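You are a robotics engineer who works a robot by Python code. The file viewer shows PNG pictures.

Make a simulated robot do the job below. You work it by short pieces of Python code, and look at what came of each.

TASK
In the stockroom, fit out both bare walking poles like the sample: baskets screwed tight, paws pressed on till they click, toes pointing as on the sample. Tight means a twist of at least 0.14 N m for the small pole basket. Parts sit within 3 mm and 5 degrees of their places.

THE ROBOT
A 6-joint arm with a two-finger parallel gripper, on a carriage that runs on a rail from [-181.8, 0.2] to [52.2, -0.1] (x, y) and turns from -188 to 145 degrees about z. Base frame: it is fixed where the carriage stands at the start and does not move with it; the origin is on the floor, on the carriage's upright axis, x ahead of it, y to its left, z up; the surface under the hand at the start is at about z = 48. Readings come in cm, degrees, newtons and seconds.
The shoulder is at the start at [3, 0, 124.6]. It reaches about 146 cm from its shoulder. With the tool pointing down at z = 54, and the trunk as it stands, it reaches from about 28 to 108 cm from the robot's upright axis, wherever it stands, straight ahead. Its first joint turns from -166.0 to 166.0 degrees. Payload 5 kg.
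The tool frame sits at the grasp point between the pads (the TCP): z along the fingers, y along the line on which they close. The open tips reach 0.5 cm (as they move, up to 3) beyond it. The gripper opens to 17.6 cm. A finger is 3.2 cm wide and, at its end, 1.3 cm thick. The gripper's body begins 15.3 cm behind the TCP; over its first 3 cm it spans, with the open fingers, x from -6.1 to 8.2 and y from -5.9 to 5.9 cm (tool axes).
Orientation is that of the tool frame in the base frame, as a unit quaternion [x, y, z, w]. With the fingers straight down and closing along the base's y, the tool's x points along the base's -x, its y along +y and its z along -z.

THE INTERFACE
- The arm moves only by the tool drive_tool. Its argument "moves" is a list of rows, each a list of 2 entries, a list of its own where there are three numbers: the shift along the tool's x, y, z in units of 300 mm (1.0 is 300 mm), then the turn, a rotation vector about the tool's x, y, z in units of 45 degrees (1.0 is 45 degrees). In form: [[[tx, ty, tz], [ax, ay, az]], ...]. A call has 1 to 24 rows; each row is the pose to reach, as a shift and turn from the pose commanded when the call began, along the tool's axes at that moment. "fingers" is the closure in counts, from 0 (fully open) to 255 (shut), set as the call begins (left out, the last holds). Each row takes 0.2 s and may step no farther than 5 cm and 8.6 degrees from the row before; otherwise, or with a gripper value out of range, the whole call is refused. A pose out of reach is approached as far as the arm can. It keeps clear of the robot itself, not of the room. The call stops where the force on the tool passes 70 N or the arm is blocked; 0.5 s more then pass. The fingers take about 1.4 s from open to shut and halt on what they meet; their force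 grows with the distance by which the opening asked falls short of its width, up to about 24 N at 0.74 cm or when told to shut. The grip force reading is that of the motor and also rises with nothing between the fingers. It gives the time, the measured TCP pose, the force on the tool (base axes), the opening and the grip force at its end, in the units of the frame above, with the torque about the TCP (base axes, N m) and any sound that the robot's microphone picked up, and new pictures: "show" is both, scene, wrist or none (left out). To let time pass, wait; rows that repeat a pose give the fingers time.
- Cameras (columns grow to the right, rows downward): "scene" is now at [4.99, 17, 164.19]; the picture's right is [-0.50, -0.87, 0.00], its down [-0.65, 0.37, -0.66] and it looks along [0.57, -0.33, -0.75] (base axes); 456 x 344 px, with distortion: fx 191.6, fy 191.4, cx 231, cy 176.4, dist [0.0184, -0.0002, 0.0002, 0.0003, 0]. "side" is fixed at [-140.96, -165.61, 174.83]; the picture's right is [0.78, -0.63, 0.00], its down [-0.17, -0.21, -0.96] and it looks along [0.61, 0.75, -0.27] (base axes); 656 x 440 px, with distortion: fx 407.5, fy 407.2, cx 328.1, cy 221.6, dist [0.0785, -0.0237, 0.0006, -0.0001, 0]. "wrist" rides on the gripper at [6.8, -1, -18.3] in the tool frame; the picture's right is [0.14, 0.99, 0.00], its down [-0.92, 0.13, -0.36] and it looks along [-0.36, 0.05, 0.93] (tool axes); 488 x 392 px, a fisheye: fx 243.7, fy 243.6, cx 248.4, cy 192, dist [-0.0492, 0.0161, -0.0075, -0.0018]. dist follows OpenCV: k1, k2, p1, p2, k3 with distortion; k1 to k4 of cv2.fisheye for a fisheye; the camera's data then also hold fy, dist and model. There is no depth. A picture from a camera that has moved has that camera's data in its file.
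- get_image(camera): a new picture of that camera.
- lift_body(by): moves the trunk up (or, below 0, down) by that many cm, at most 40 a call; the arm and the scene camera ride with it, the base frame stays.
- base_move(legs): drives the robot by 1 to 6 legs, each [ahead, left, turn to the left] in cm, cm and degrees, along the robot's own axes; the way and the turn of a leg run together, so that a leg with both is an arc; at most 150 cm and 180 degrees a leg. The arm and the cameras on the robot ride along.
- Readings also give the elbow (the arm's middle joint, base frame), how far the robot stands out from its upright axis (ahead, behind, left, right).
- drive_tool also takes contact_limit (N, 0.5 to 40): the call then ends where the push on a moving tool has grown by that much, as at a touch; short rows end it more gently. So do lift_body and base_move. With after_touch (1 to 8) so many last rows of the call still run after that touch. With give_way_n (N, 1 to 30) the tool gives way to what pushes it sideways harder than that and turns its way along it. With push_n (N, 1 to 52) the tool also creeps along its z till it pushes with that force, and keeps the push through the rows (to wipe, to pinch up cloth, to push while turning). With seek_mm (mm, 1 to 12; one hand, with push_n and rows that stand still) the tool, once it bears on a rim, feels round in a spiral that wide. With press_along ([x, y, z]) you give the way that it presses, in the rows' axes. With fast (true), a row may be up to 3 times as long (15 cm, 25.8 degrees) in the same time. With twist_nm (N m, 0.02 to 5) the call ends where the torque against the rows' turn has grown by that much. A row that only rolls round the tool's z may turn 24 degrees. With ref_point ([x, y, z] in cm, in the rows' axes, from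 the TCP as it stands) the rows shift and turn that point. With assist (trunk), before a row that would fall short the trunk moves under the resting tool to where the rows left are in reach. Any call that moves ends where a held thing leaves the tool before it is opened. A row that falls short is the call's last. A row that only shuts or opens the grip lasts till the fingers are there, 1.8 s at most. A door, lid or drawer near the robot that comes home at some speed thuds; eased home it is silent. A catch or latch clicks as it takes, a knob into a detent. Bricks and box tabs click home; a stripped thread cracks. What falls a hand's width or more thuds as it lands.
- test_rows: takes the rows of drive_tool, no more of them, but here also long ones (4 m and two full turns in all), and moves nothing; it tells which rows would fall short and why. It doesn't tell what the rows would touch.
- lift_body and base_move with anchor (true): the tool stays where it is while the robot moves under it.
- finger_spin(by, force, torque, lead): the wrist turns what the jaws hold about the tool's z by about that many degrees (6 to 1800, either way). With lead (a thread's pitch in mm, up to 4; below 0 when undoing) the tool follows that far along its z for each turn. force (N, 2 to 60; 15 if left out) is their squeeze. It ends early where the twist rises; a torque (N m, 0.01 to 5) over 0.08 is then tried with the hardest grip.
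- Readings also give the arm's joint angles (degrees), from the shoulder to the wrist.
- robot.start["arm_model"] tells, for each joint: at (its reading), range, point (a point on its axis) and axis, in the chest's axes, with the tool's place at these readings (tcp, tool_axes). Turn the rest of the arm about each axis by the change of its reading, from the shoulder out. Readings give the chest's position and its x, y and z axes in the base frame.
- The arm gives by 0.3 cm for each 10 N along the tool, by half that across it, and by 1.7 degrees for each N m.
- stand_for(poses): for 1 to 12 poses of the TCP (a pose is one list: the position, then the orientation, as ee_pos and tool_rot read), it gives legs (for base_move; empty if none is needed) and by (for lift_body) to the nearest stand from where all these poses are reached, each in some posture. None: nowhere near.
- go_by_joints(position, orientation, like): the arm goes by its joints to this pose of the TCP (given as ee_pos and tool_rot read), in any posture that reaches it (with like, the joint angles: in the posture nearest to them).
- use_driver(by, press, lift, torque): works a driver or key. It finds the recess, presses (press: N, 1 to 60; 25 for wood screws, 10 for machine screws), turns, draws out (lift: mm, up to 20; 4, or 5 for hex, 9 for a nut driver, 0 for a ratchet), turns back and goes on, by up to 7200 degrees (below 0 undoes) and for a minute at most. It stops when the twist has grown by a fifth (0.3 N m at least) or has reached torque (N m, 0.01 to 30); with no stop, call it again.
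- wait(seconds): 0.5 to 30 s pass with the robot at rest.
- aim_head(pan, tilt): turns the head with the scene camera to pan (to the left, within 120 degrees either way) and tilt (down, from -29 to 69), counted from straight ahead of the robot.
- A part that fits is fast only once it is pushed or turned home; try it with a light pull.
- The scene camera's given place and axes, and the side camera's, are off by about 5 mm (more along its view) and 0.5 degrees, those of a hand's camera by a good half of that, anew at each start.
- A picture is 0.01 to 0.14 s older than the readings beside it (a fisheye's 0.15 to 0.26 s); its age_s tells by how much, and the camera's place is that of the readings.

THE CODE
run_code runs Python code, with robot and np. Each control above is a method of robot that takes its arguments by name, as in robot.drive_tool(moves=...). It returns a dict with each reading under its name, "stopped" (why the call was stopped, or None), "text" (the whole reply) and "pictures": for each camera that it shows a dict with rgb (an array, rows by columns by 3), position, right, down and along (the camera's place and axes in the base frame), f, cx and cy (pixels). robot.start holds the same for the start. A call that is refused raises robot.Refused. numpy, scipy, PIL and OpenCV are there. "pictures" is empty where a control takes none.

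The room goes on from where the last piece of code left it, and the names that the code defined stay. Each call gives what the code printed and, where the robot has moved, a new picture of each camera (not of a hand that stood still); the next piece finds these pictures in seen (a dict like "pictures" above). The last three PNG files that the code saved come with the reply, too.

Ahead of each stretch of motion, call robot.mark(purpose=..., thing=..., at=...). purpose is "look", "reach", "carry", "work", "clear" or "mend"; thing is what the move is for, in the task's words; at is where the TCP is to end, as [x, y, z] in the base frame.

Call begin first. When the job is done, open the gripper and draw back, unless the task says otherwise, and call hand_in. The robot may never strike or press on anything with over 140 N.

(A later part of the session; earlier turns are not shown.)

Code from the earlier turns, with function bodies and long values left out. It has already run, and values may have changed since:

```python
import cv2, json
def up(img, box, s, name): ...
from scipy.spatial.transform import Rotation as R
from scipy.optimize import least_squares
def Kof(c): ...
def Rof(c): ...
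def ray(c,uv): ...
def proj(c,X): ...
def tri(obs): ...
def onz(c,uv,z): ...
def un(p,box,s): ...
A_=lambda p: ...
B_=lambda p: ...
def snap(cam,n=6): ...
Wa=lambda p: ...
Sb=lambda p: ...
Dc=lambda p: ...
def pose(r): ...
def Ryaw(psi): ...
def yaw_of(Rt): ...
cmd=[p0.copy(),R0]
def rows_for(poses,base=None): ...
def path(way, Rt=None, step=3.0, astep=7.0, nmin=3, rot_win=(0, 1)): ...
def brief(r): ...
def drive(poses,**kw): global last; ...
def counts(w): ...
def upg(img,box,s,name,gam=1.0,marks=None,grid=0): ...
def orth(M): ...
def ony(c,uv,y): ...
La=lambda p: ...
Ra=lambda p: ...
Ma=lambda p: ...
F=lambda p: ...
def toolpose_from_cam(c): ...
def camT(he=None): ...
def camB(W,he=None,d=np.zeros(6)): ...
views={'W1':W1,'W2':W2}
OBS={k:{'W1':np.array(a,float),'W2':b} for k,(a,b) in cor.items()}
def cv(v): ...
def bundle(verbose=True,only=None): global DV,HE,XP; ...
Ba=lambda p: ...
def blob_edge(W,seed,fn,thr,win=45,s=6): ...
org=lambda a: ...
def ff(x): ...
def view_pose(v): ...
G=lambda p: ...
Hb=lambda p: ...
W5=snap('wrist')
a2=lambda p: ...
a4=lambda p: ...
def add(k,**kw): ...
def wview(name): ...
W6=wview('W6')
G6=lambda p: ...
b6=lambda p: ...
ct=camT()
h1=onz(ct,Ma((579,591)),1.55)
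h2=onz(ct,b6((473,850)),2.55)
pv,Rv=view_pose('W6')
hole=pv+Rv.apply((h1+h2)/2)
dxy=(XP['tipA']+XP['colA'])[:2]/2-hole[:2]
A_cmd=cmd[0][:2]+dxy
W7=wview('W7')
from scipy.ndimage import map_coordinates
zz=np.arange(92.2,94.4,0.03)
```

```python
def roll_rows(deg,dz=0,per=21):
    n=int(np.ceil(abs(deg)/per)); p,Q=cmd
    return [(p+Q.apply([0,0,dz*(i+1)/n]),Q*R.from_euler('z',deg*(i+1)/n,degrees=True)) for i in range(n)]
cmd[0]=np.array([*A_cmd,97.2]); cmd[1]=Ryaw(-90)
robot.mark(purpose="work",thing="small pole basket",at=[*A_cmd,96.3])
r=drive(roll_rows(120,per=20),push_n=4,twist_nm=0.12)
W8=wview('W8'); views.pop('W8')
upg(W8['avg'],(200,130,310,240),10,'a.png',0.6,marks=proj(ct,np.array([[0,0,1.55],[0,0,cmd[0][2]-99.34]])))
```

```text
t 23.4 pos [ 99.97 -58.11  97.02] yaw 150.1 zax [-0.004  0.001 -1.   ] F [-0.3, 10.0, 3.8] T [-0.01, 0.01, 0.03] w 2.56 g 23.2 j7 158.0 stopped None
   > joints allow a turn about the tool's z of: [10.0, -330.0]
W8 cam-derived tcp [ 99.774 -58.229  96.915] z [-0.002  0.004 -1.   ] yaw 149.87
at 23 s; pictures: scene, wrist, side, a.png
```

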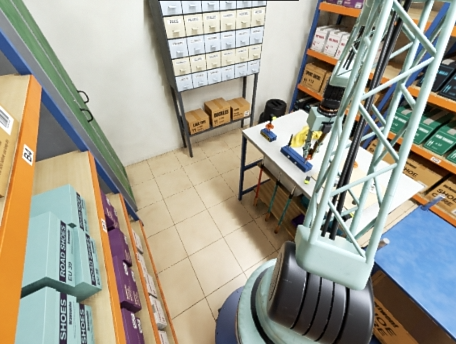

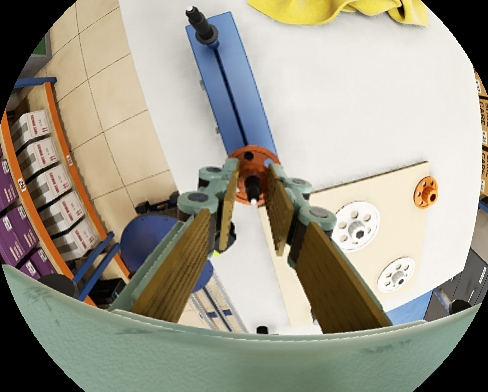

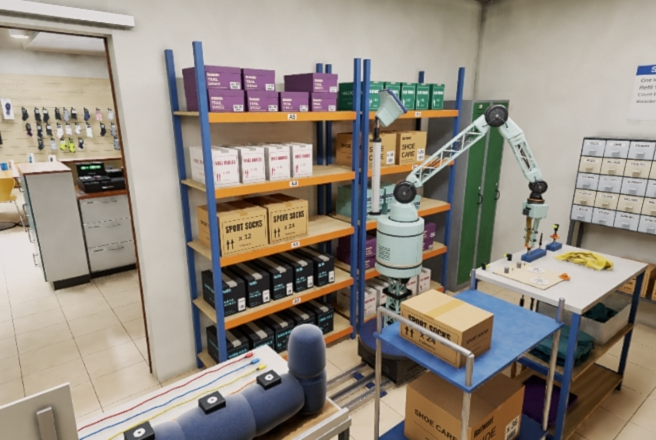

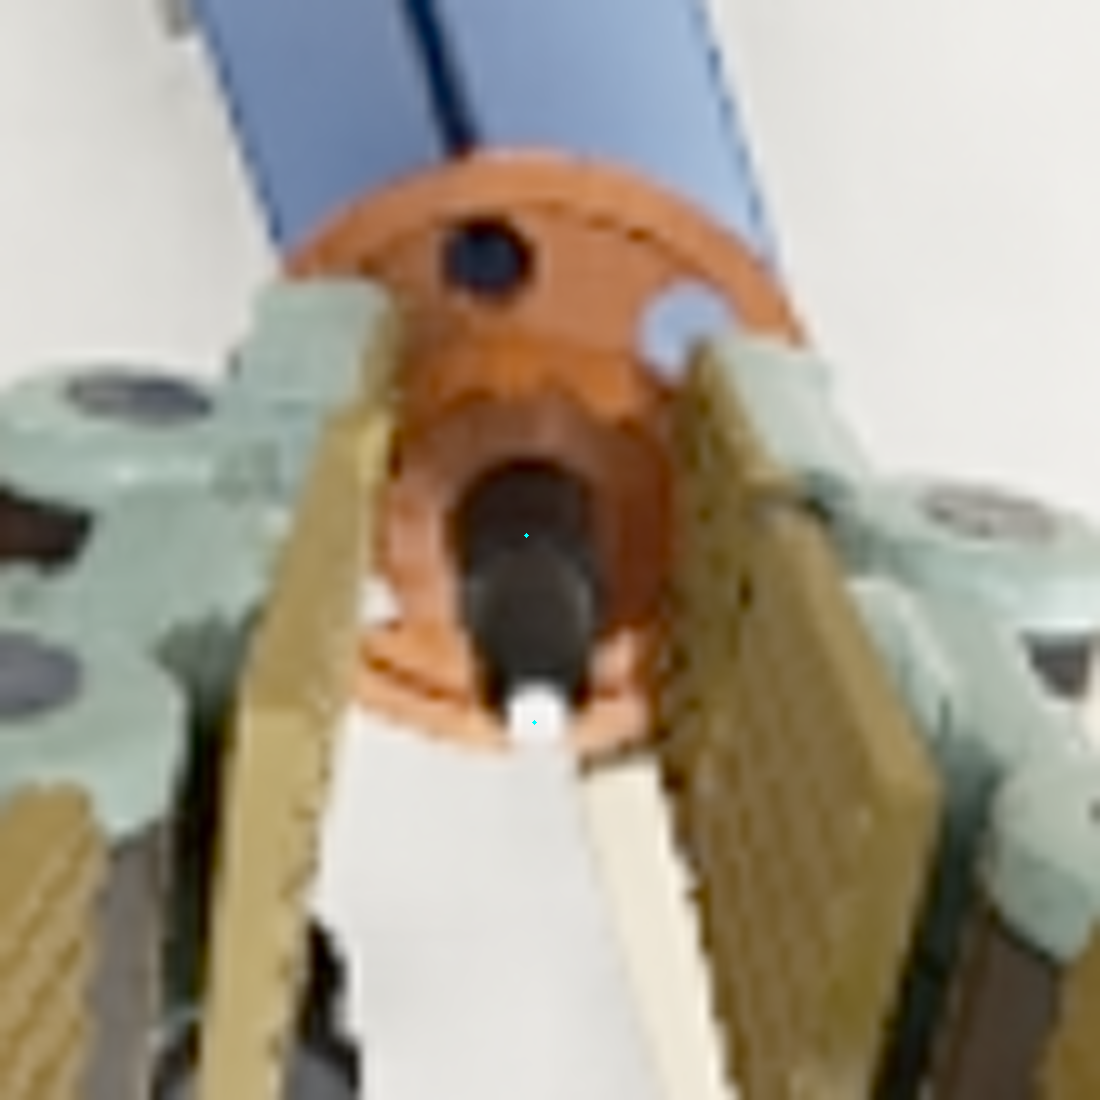

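```python
views['W8']=W8
cmd[0]=np.array([*A_cmd,96.9]); cmd[1]=Ryaw(150)
p,Q=cmd
rows=[(p,Q)]+[(p+np.array([0,0.11,0.45])*min(1,(i+1)/1.0),Q*R.from_euler('z',-a,degrees=True)) for i,a in enumerate([6,27,48,69,90,111,132,150])]
r=drive(rows,fingers=counts(3.5))
r=robot.finger_spin(by=1440,force=20,torque=0.19,lead=3); last=r; brief(r)
cmd[0],cmd[1]=pose(r)
W9=wview('W9')
upg(W9['avg'],(200,130,310,240),10,'a.png',0.6,marks=proj(ct,np.array([[0,0,1.85],[0,0,cmd[0][2]-99.34]])))
```

```text
t 27.0 pos [ 99.96 -58.12  97.33] yaw -59.8 zax [ 0.004 -0.    -1.   ] F [-0.2, -0.6, -0.5] T [0.02, 0.01, -0.05] w 3.54 g 0.1 j7 7.6 stopped None
   > joints allow a turn about the tool's z of: [160.0, -180.0]
t 73.9 pos [100.12 -58.    96.53] yaw -47.9 zax [ 0.005 -0.002 -1.   ] F [0.3, -0.3, -0.6] T [-0.02, -0.04, -0.04] w 3.86 g 0.0 j7 -4.1 stopped the twist at the wrist rose to the torque asked for
   > mean force: [0.42, 0.21, -0.08]
   > fingers rolled: 942.0
   > strokes: 8
   > stopped: the twist at the wrist rose to the torque asked for
W9 cam-derived tcp [ 99.972 -58.182  96.427] z [ 0.003  0.    -1.   ] yaw -48.02
at 74 s; pictures: scene, wrist, side, a.png
```

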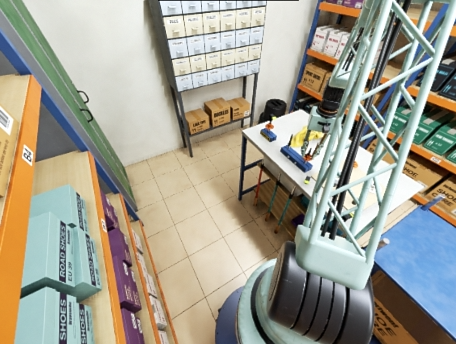

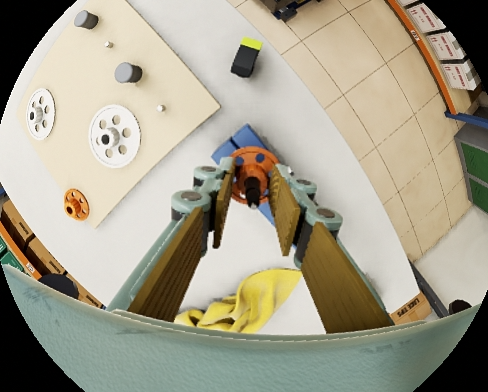

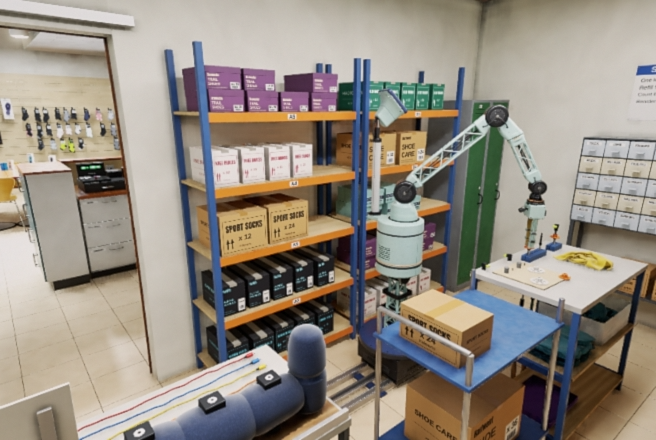

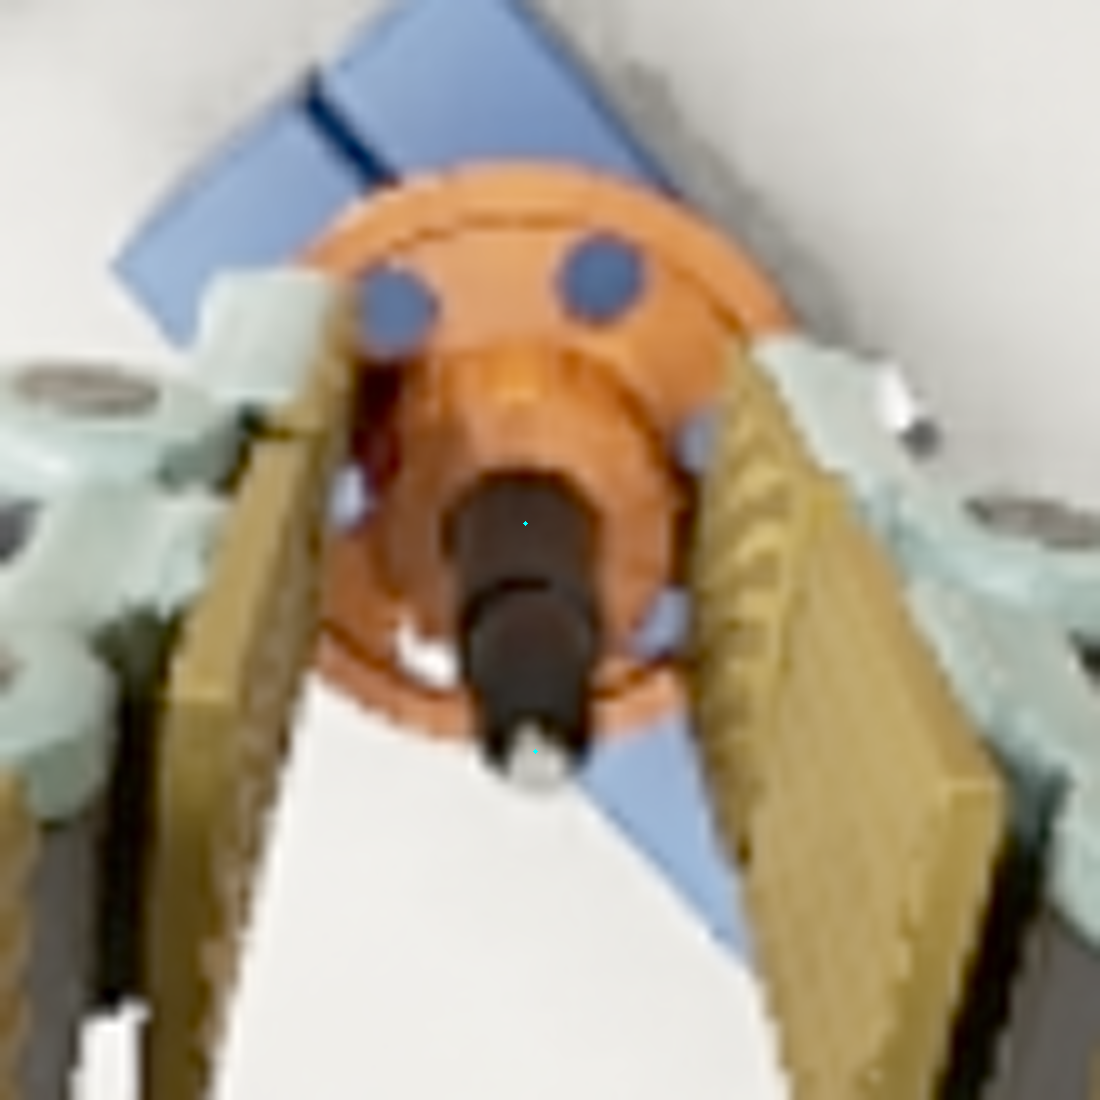

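```python
upg(W9['avg'],(10,0,270,240),5,'a.png',0.8)
upg(W8['avg'],(300,140,460,320),6,'b.png',0.8)
upg(W7['avg'],(0,60,488,280),3,'c.png',0.8)
```

```text
at 74 s; pictures: a.png, b.png, c.png
```

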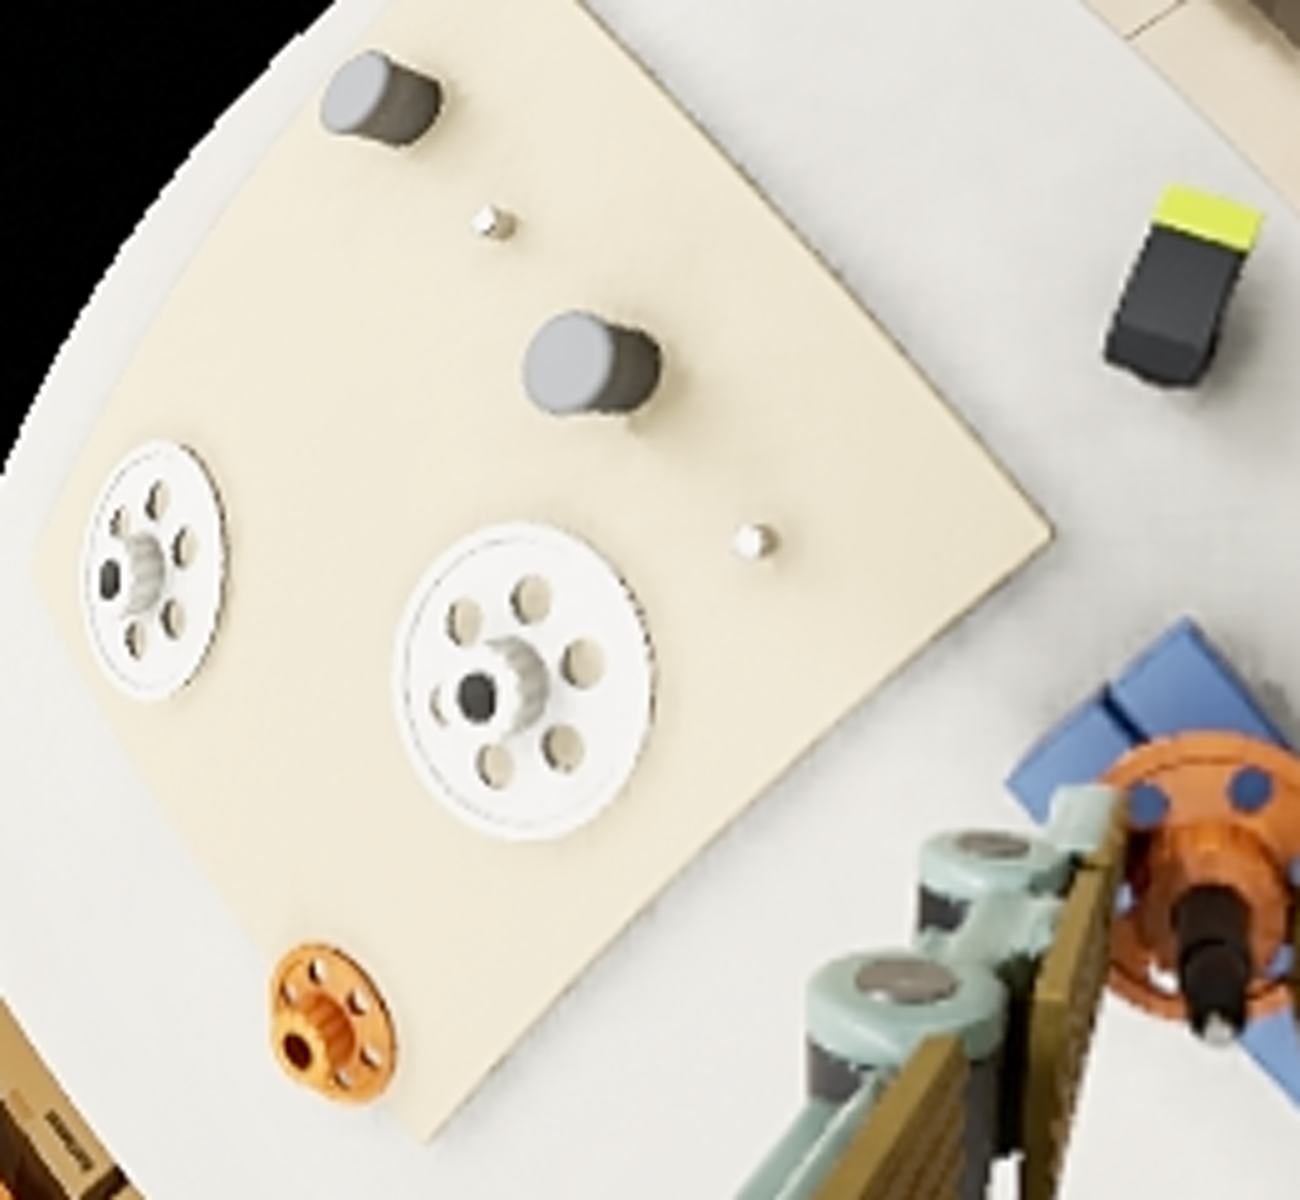

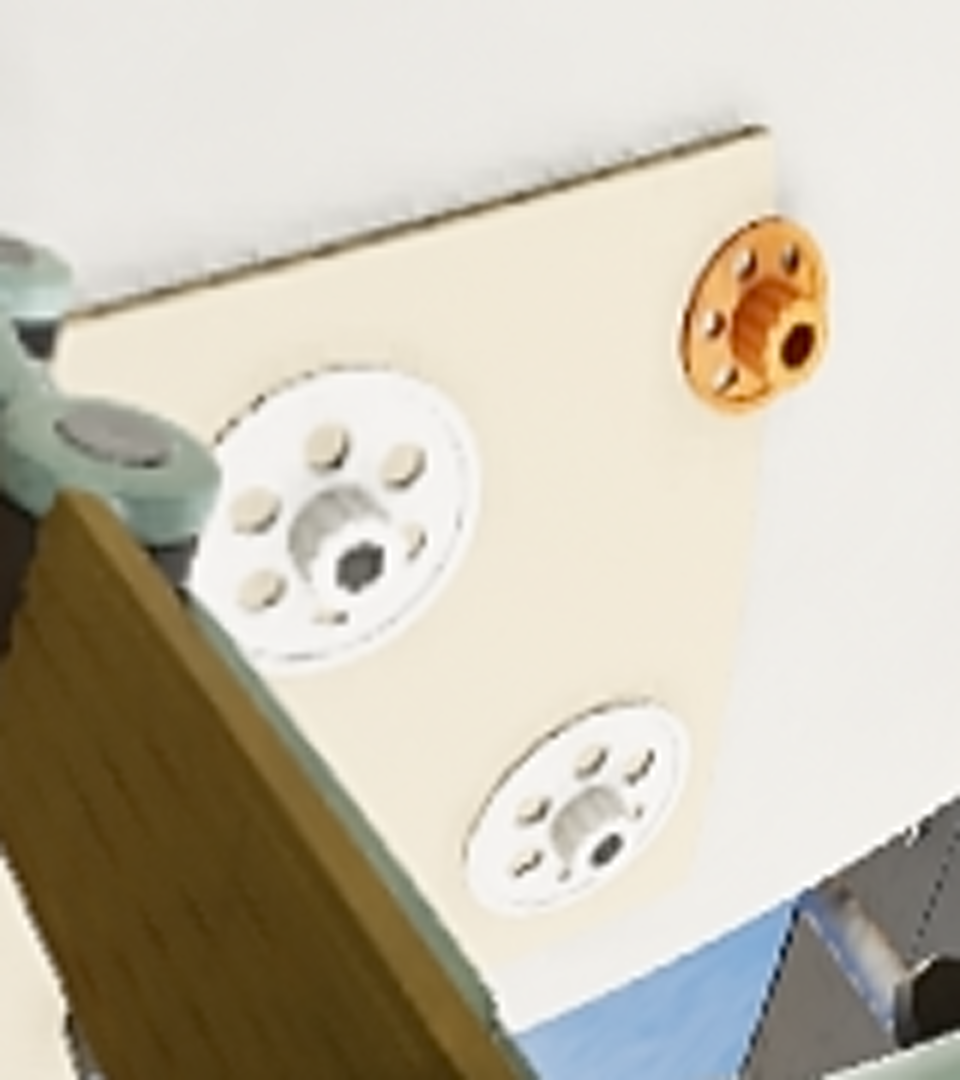

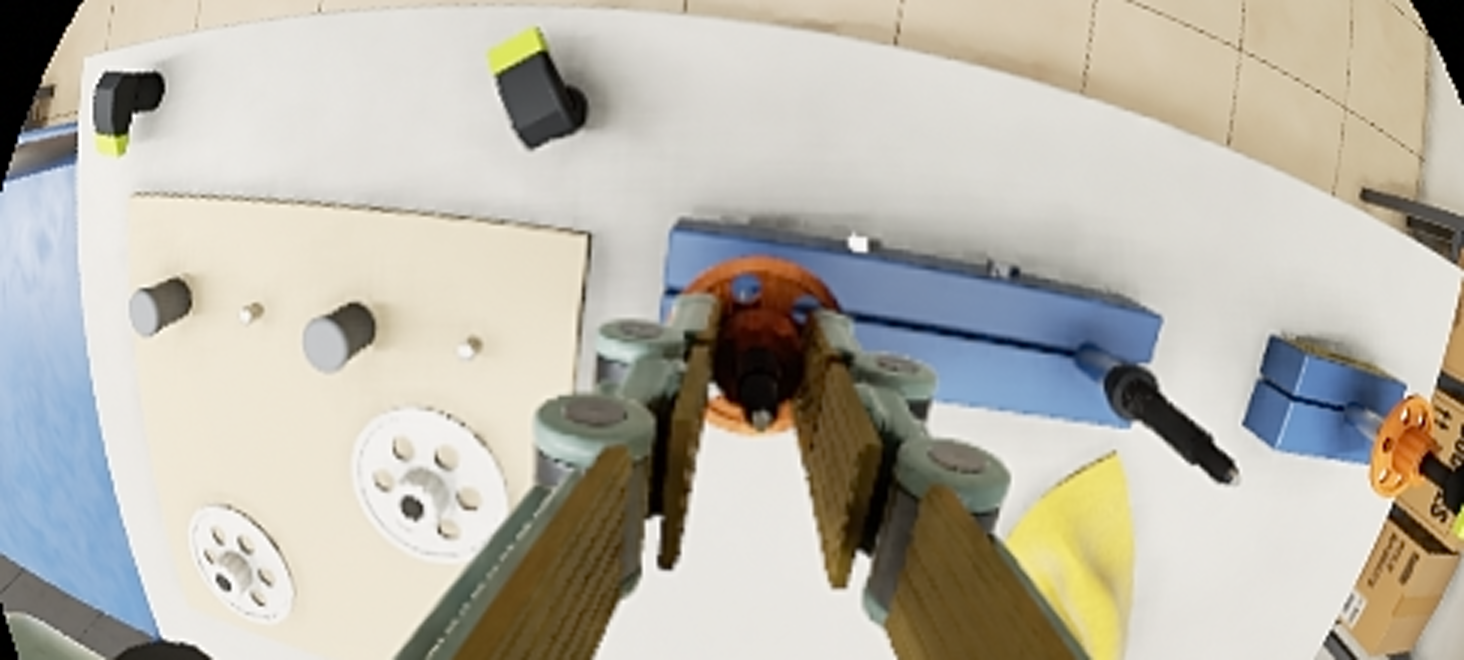

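```python
a9=lambda p:un(p,(10,0),5); a8=lambda p:un(p,(300,140),6); z10=lambda p:un(p,(200,130),10)
add('b2',W1=un((360,544),(125,215),18),W9=a9((297,1050)),W8=a8((797,346)))
add('w2',W9=a9((477,698)),W8=a8((360,567)),W7=G6((411,507)))
add('w1',W9=a9((109,580)),W8=a8((606,850)),W7=G6((222,582)),W6=G6((296,475)),W1=Wa((245,227)))
add('cap2',W9=a9((569,362)),W7=G6((325,343))); add('cap1',W9=a9((354,93)),W7=G6((144,312)))
add('boardc',W9=a9((1051,534)),W7=G6((586,235))); add('board2',W7=G6((131,196)))
add('board3',W9=a9((427,1144)),W8=a8((772,133)))
add('blkc2',W9=a9((1189,618)),W7=z10((234,66))); add('blkc',W9=z10((110,266)))
add('p2a',W9=a9((1265,214)),W7=G6((538,26))); add('p2b',W9=a9((1249,253)),W7=G6((547,51))); add('p2c',W9=a9((1152,222)),W7=G6((493,76)))
add('tipA',W7=z10((538,702)),W8=z10((537,716)),W9=z10((536,762)))
add('blk4',W7=G6((1162,316))); add('colB',W7=G6((1134,393)))
s6=lambda p:un(p,(345,130),10)
add('tipB',W7=G6((1237,480)),W6=s6((444,322)))
add('tc',W7=G6((85,58)),W6=un((94,139),(50,45),8))
bundle(only=('b','tc','col','p2','tip','w'))
upg(W8['avg'],(170,0,290,100),9,'a.png',0.7,marks=proj(cv('W8'),np.array([XP['tipB'],XP['colB'],XP['blk4']])))
```

```text
HE [-0.238 -0.324  0.61  -0.144 -0.099 -0.114] sd [0.042 0.037 0.087 0.077 0.104 0.081] hw 1.573697620970706
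W1 [ 0.009  0.    -0.061  0.002  0.079  0.057] {'cap1': (-0.1, 0.6), 'boardc': (-0.7, -1.0), 'blkc': (0.8, -0.2), 'blkc2': (0.2, 0.6)}
W2 [-0.078 -0.031  0.045 -0.151 -0.207  0.136] {'cap1': (-0.8, -0.1), 'boardc': (0.1, 0.9), 'post': (0.5, -0.1), 'tc': (-0.2, 0.5)}
W3 [-0.007  0.025  0.075 -0.013 -0.028 -0.042] {'blkc': (-0.5, 0.6), 'blkc2': (0.2, 0.9), 'p2a': (-0.2, -0.7), 'p2c': (1.8, 0.2)}
W4 [ 0.053 -0.035  0.016 -0.02   0.03  -0.034] {'p2b': (0.6, 0.1)}
W5 [ 0.013  0.089 -0.087  0.046  0.023  0.063] {'cap1': (0.2, 0.7), 'p2b': (0.5, -0.2)}
W6 [-0.021 -0.008  0.015  0.023  0.152 -0.077] {'boardc': (-0.7, -0.1), 'blkc2': (-0.5, 0.4)}
W7 [-0.083  0.019 -0.02   0.072 -0.045 -0.088] {'boardc': (0.5, -0.0), 'tc': (0.2, -0.5), 'blkc2': (-0.0, -0.7), 'p2b': (-1.1, 0.1)}
W8 [ 0.07   0.003 -0.009 -0.044 -0.011  4.625] {}
W9 [ 0.016 -0.033  0.007 -0.154  0.014 -0.252] {'blkc': (0.5, 0.1), 'blkc2': (-0.1, 1.7), 'p2b': (-0.7, 0.4)}
w 17.6 tipz 0.44 [ 0.7 -0.2 -0.   0.4  0.1  0.2  0.  -0.1]
w 4.52 tipz 3.01 [ 1.5  0.1  0.2  0.1 -0.  -0.1 -0.2  0.2]
b1 [ 73.761 -50.447  86.797] [0.055 0.056 0.169]
boardc [ 92.913 -56.989  85.273] [0.046 0.042 0.12 ]
w2 [ 85.569 -69.848  87.746] [0.042 0.052 0.112]
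tc [ 58.007 -47.249  84.343] [0.079 0.053 0.129]
blkc [ 96.558 -61.096  88.17 ] [0.048 0.05  0.125]
blkc2 [ 96.518 -55.866  88.062] [0.045 0.043 0.11 ]
bolt [103.97  -55.592  86.673] [0.339 0.158 0.294]
blk3 [ 96.479 -55.849  84.894] [0.107 0.072 0.161]
blk4 [117.418 -55.93   88.071] [0.116 0.064 0.151]
bolt2 [110.234 -55.687  86.529] [1.006 0.386 0.713]
p2a [ 90.406 -48.585  87.422] [0.04  0.035 0.107]
p2b [ 91.009 -49.654  88.161] [0.051 0.036 0.112]
p2c [ 89.168 -50.667  88.194] [0.038 0.035 0.108]
colA [ 99.963 -58.175  92.627] [0.058 0.05  0.111]
colB [113.989 -58.268  92.557] [0.094 0.059 0.135]
p2d [ 90.79  -53.199  88.47 ] [0.125 0.089 0.189]
board2 [ 65.243 -56.072  85.331] [0.063 0.054 0.121]
tipA [ 99.978 -58.237  99.377] [0.035 0.031 0.104]
b2 [ 86.982 -83.717  87.812] [0.071 0.102 0.137]
w1 [ 71.291 -78.122  87.815] [0.069 0.077 0.126]
board3 [ 92.001 -84.537  85.543] [0.107 0.263 0.275]
tipB [114.099 -58.305  99.442] [0.192 0.081 0.233]
at 74 s; pictures: a.png
```

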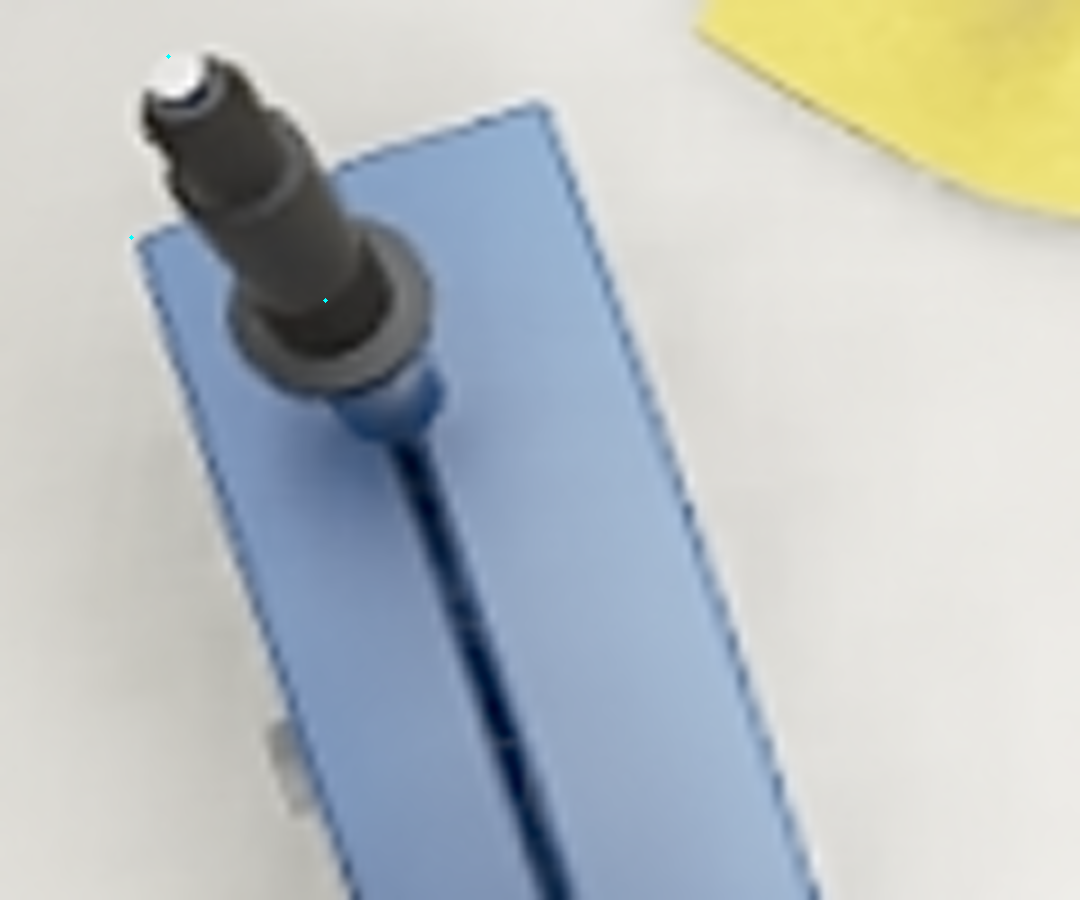

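```python
c8=lambda p:un(p,(170,0),9)
add('blk4',W8=c8((135,244))); add('colB',W8=c8((331,308))); add('tipB',W8=c8((174,64)))
r=robot.wait(seconds=0.5); last=r; brief(r)
Wt=snap('wrist'); print(Wt['age_s'],Wt['sd'],W9['sd'],W8['sd'],toolpose_from_cam(Wt)[0])
g=lambda W,b:np.float32(W['avg'].mean(2)[b[1]:b[3],b[0]:b[2]])
print(cv2.phaseCorrelate(g(W9,(40,40,168,168)),g(Wt,(40,40,168,168))))
print([ (k,round(v['sd'],2)) for k,v in views.items()])
bundle(verbose=False,only=('b2','col','tip'))
```

```text
t 74.4 pos [100.12 -58.    96.53] yaw -47.9 zax [ 0.005 -0.002 -1.   ] F [0.8, -0.1, -0.6] T [0.04, -0.01, -0.03] w 3.86 g 0.1 j7 -4.2 stopped None
   > mean force: [-0.02, -0.17, -0.15]
0.228 12.22417593727322 7.378751870316242 4.421034601072283 [ 99.972 -58.185  96.415]
((0.1307775011306873, -0.6042109615247995), 0.9595849012257531)
[('W1', np.float64(7.19)), ('W2', np.float64(3.27)), ('W3', np.float64(4.74)), ('W4', np.float64(5.15)), ('W5', np.float64(7.21)), ('W6', np.float64(9.94)), ('W7', np.float64(5.84)), ('W8', np.float64(4.42)), ('W9', np.float64(7.38))]
HE [-0.243 -0.317  0.608 -0.122 -0.083 -0.108] sd [0.041 0.037 0.087 0.075 0.101 0.08 ] hw 1.573659791794126
colA [ 99.954 -58.178  92.623] [0.058 0.048 0.111]
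colB [113.949 -58.272  92.555] [0.079 0.048 0.128]
tipA [ 99.982 -58.236  99.362] [0.038 0.031 0.104]
b2 [ 86.989 -83.743  87.784] [0.071 0.098 0.135]
tipB [114.08  -58.31   99.424] [0.1   0.047 0.146]
at 74 s; pictures: scene, wrist, side
```

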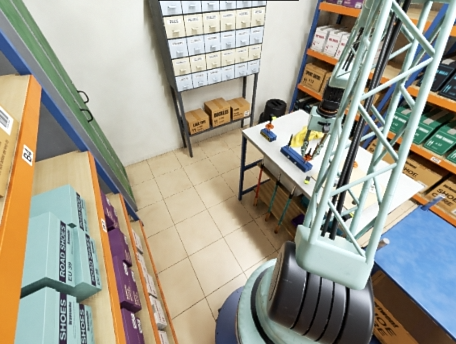

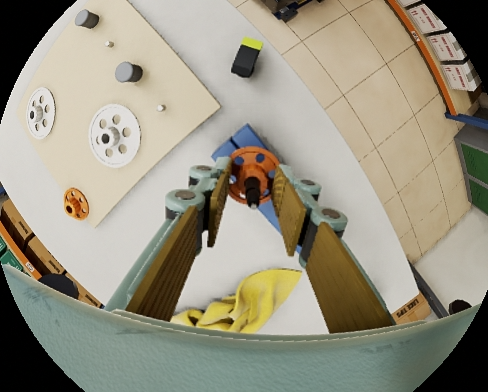

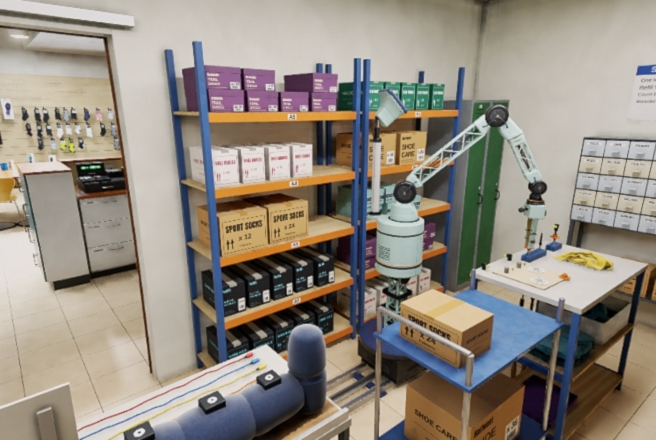

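```python
from scipy.interpolate import splev
def spath(way,Rt=None,step=3.0,astep=7.0,nmin=3,rot_win=(0,1),rad=3.0):
    # polyline with rounded corners, eased in and out
    p,Rc=cmd; Rt=Rc if Rt is None else Rt
    C=np.array([p]+[np.array(w,float) for w in way]); B=[C[0]]
    rads=np.broadcast_to(rad,len(C)-2)
    for i in range(1,len(C)-1):
        a,b,c=C[i-1:i+2]; la,lc=np.linalg.norm(a-b),np.linalg.norm(c-b)
        s=b+(a-b)/la*min(rads[i-1],la/2); e=b+(c-b)/lc*min(rads[i-1]*1.8,lc/2)
        for t in np.linspace(0,1,30): B.append((1-t)**2*s+2*t*(1-t)*b+t*t*e)
    B=np.array(B+[C[-1]]); s=np.r_[0,np.cumsum(np.linalg.norm(np.diff(B,axis=0),axis=1))]; L=s[-1]
    rv=(Rc.inv()*Rt).as_rotvec(); ang=np.degrees(np.linalg.norm(rv))/(rot_win[1]-rot_win[0])
    N=int(min(24,max(nmin,np.ceil(1.3*L/step),np.ceil(1.3*ang/astep))))
    v=np.minimum(1,np.minimum(np.arange(1,N+1),np.arange(N,0,-1))/max(1,(N*0.25+0.5))); u=np.cumsum(v)/v.sum()
    return [(np.array([np.interp(k*L,s,B[:,i]) for i in range(3)]),Rc*R.from_rotvec(rv*np.clip((k-rot_win[0])/(rot_win[1]-rot_win[0]),0,1))) for k in u]
def sview(name):
    global last
    last=robot.wait(seconds=0.5); print('rest',last['ee_pos'],last.get('mean force')); return wview(name)
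cmd[0]=np.array([100.12,-58.24,96.5]); cmd[1]=Ryaw(-48)
tg=[87.05,-83.8,92.3]
ps=spath([[100.12,-58.24,106],[87.05,-83.8,100],tg],Ryaw(-90),rot_win=(0.15,0.85),rad=[3.5,5])
print(np.array([q for q,_ in ps])); print(robot.test_rows(moves=rows_for(ps))['text'])
robot.mark(purpose="reach",thing="second small pole basket",at=tg)
r=drive(ps,fingers=counts(4.5))
W10=sview('W10')
ct=camT()
upg(W10['avg'],(200,130,310,220),11,'a.png',0.7,marks=proj(cv('W10'),XP['b2']))
D2=snap('side'); upg(D2['avg'],(505,215,575,270),16,'b.png',0.8)
```

```text
[[100.12  -58.24   97.058]
 [100.12  -58.24   98.175]
 [100.12  -58.24   99.849]
 [100.12  -58.24  102.082]
 [ 99.668 -59.124 104.536]
 [ 98.375 -61.653 105.042]
 [ 97.057 -64.229 104.594]
 [ 95.752 -66.783 103.995]
 [ 94.446 -69.337 103.395]
 [ 93.14  -71.891 102.796]
 [ 91.834 -74.445 102.196]
 [ 90.528 -76.999 101.596]
 [ 89.222 -79.553 100.995]
 [ 87.983 -81.975  99.948]
 [ 87.181 -83.544  97.849]
 [ 87.05  -83.8    95.649]
 [ 87.05  -83.8    93.975]
 [ 87.05  -83.8    92.858]
 [ 87.05  -83.8    92.3  ]]
every row is in reach
t 78.6 pos [ 87.01 -83.69  92.41] yaw -89.8 zax [ 0.004 -0.004 -1.   ] F [-0.7, -1.3, -0.6] T [0.01, 0.01, 0.0] w 4.44 g 0.1 j7 21.0 stopped None
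   > joints allow a turn about the tool's z of: [150.0, -190.0]
rest [87.0, -83.67, 92.46] [-0.13, -0.36, -0.12]
W10 cam-derived tcp [ 86.943 -83.792  92.525] z [ 0.004 -0.004 -1.   ] yaw -90.01
at 79 s; pictures: scene, wrist, side, a.png, b.png
```

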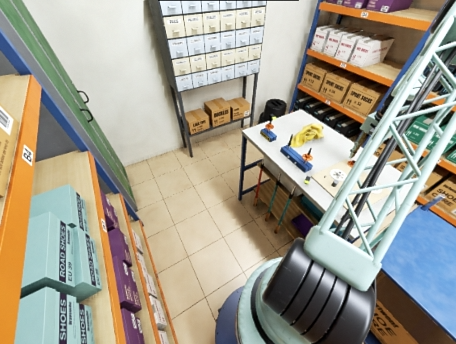

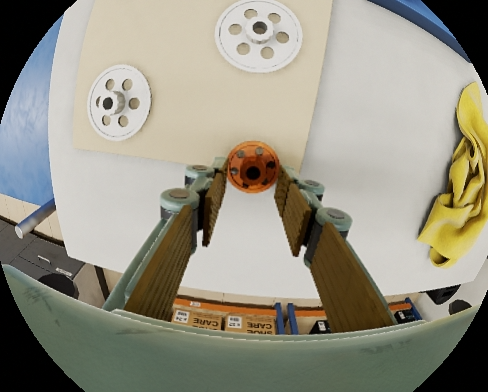

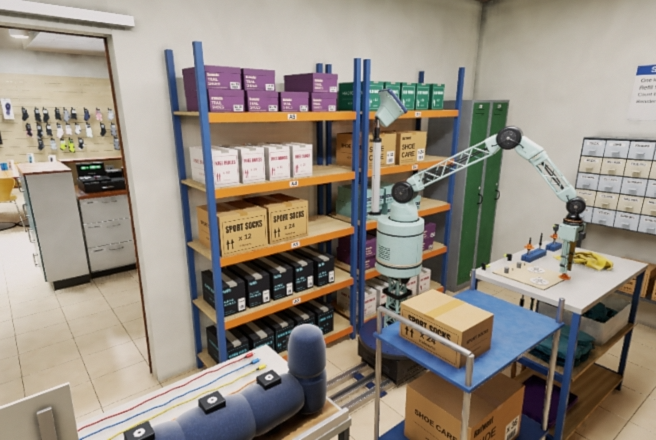

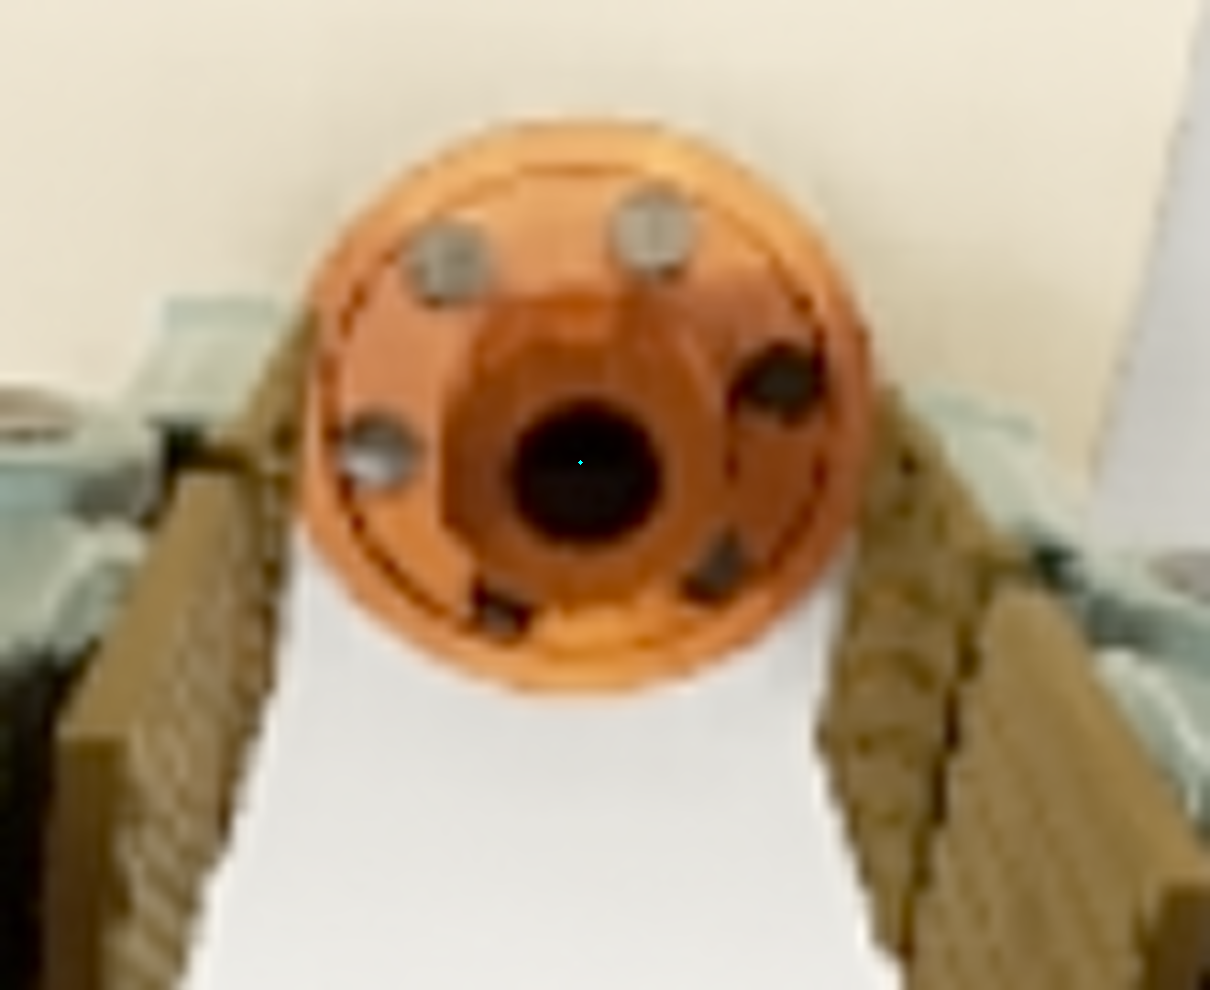

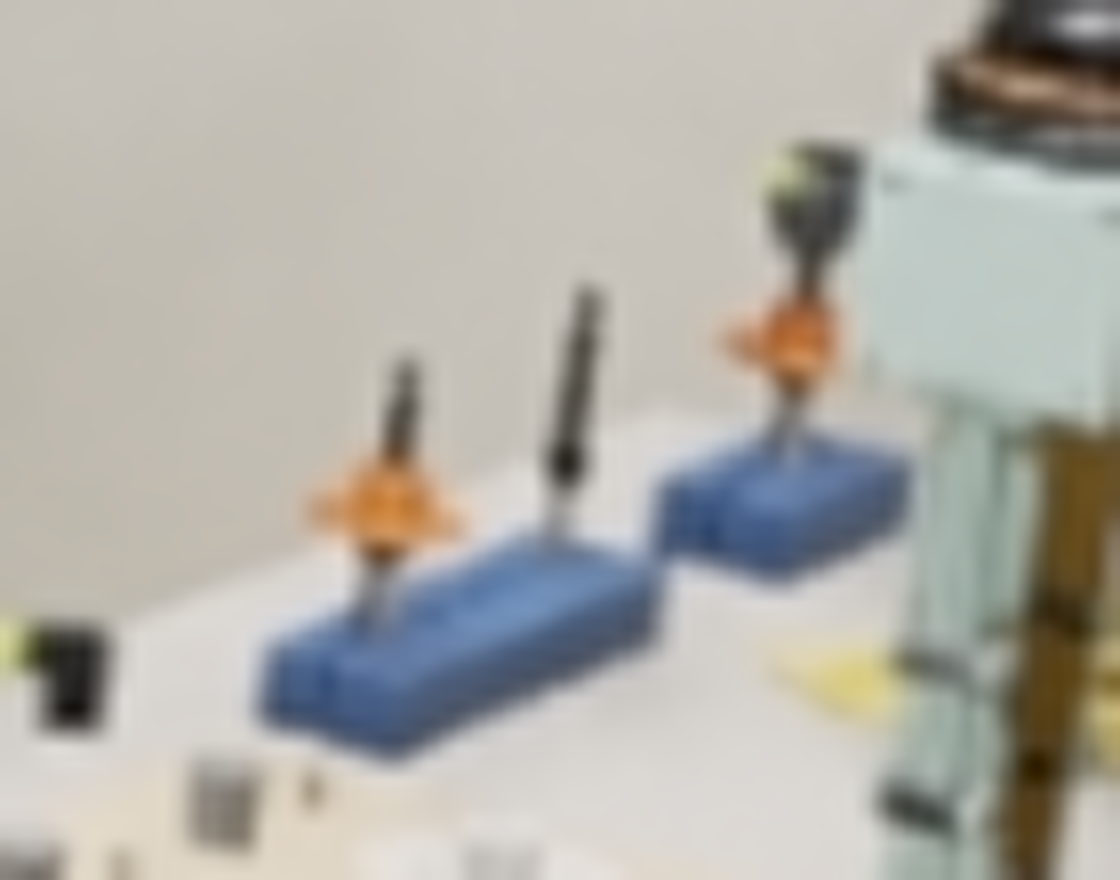

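```python
add('b2',W10=Ma((587,474))); add('w2',W10=(259.5,28)); add('w1',W10=(107.5,103.5))
h=onz(ct,Ma((587,474)),4.7); print(h)
hs=onz(ct,np.array([Ma(p) for p in [(447,264),(654,233),(780,380),(377,451),(712,562)]]),6.55); s=least_squares(lambda x:np.linalg.norm(hs[:,:2]-x[:2],axis=1)-x[2],[0,0,2]);print(s.x)
off=(h[:2]+s.x[:2])/2
cmd[0]=np.array([87.0,-83.76,92.47]); cmd[1]=R.from_rotvec([-0.003,-0.004,0])*Ryaw(-89.9); print(cmd[1].apply([0,0,1]))
tg=cmd[0]+cmd[1].apply([off[0],off[1],5.5]); tg[2]=89.67; print(tg)
robot.mark(purpose="reach",thing="second small pole basket",at=list(tg))
r=drive(path([tg],Ryaw(-90),step=1.0),show='wrist')
w=r['pictures']['wrist']; a=w['rgb'][165:195,240:268].astype(float); print('orange',org(a).mean())
if org(a).mean()>40:
    r=drive([(cmd[0],cmd[1])],fingers=255)
    if 2.2<r['gripper_width']<2.8:
        tg=[112.9,-61.9,105.5]
        ps=spath([[cmd[0][0]+0.5,cmd[0][1]+0.5,101],[108,-67,106],tg],rad=[6,4],step=3.3)
        print(robot.test_rows(moves=rows_for(ps))['text'])
        robot.mark(purpose="carry",thing="second small pole basket",at=tg)
        r=drive(ps)
        W11=sview('W11')
        upg(W11['avg'],(0,40,488,300),3,'a.png',0.8)
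        upg(W11['avg'],(200,85,330,215),9,'b.png',0.7)
        upg(W11['avg'],(340,125,470,205),10,'c.png',0.6)
```

```text
[-0.02   0.104  4.7  ]
[-0.042  0.061  1.918]
[ 0.004 -0.003 -1.   ]
[ 87.105 -83.807  89.67 ]
t 80.2 pos [ 87.16 -83.73  89.65] yaw -90.0 zax [-0.004  0.001 -1.   ] F [0.8, 0.1, -0.7] T [0.02, 0.03, 0.02] w 4.44 g 0.2 j7 21.5 stopped None
   > joints allow a turn about the tool's z of: [150.0, -190.0]
orange 61.016666666666666
t 81.2 pos [ 87.15 -83.72  89.68] yaw -90.0 zax [-0.004 -0.001 -1.   ] F [0.0, -0.4, 0.0] T [0.0, -0.03, 0.01] w 2.52 g 23.8 j7 21.5 stopped None
   > mean force: [0.13, 0.16, 0.06]
   > joints allow a turn about the tool's z of: [150.0, -190.0]
every row is in reach
t 85.1 pos [112.93 -61.84 105.49] yaw -90.0 zax [-0.004 -0.001 -1.   ] F [0.2, 0.5, -0.2] T [0.04, 0.01, 0.03] w 2.52 g 23.2 j7 43.6 stopped None
   > joints allow a turn about the tool's z of: [130.0, -210.0]
rest [112.95, -61.82, 105.5] [-0.2, 0.07, -0.13]
W11 cam-derived tcp [112.805 -61.877 105.329] z [-0.003  0.001 -1.   ] yaw -89.93
at 86 s; pictures: scene, wrist, side, a.png, b.png, c.png
```

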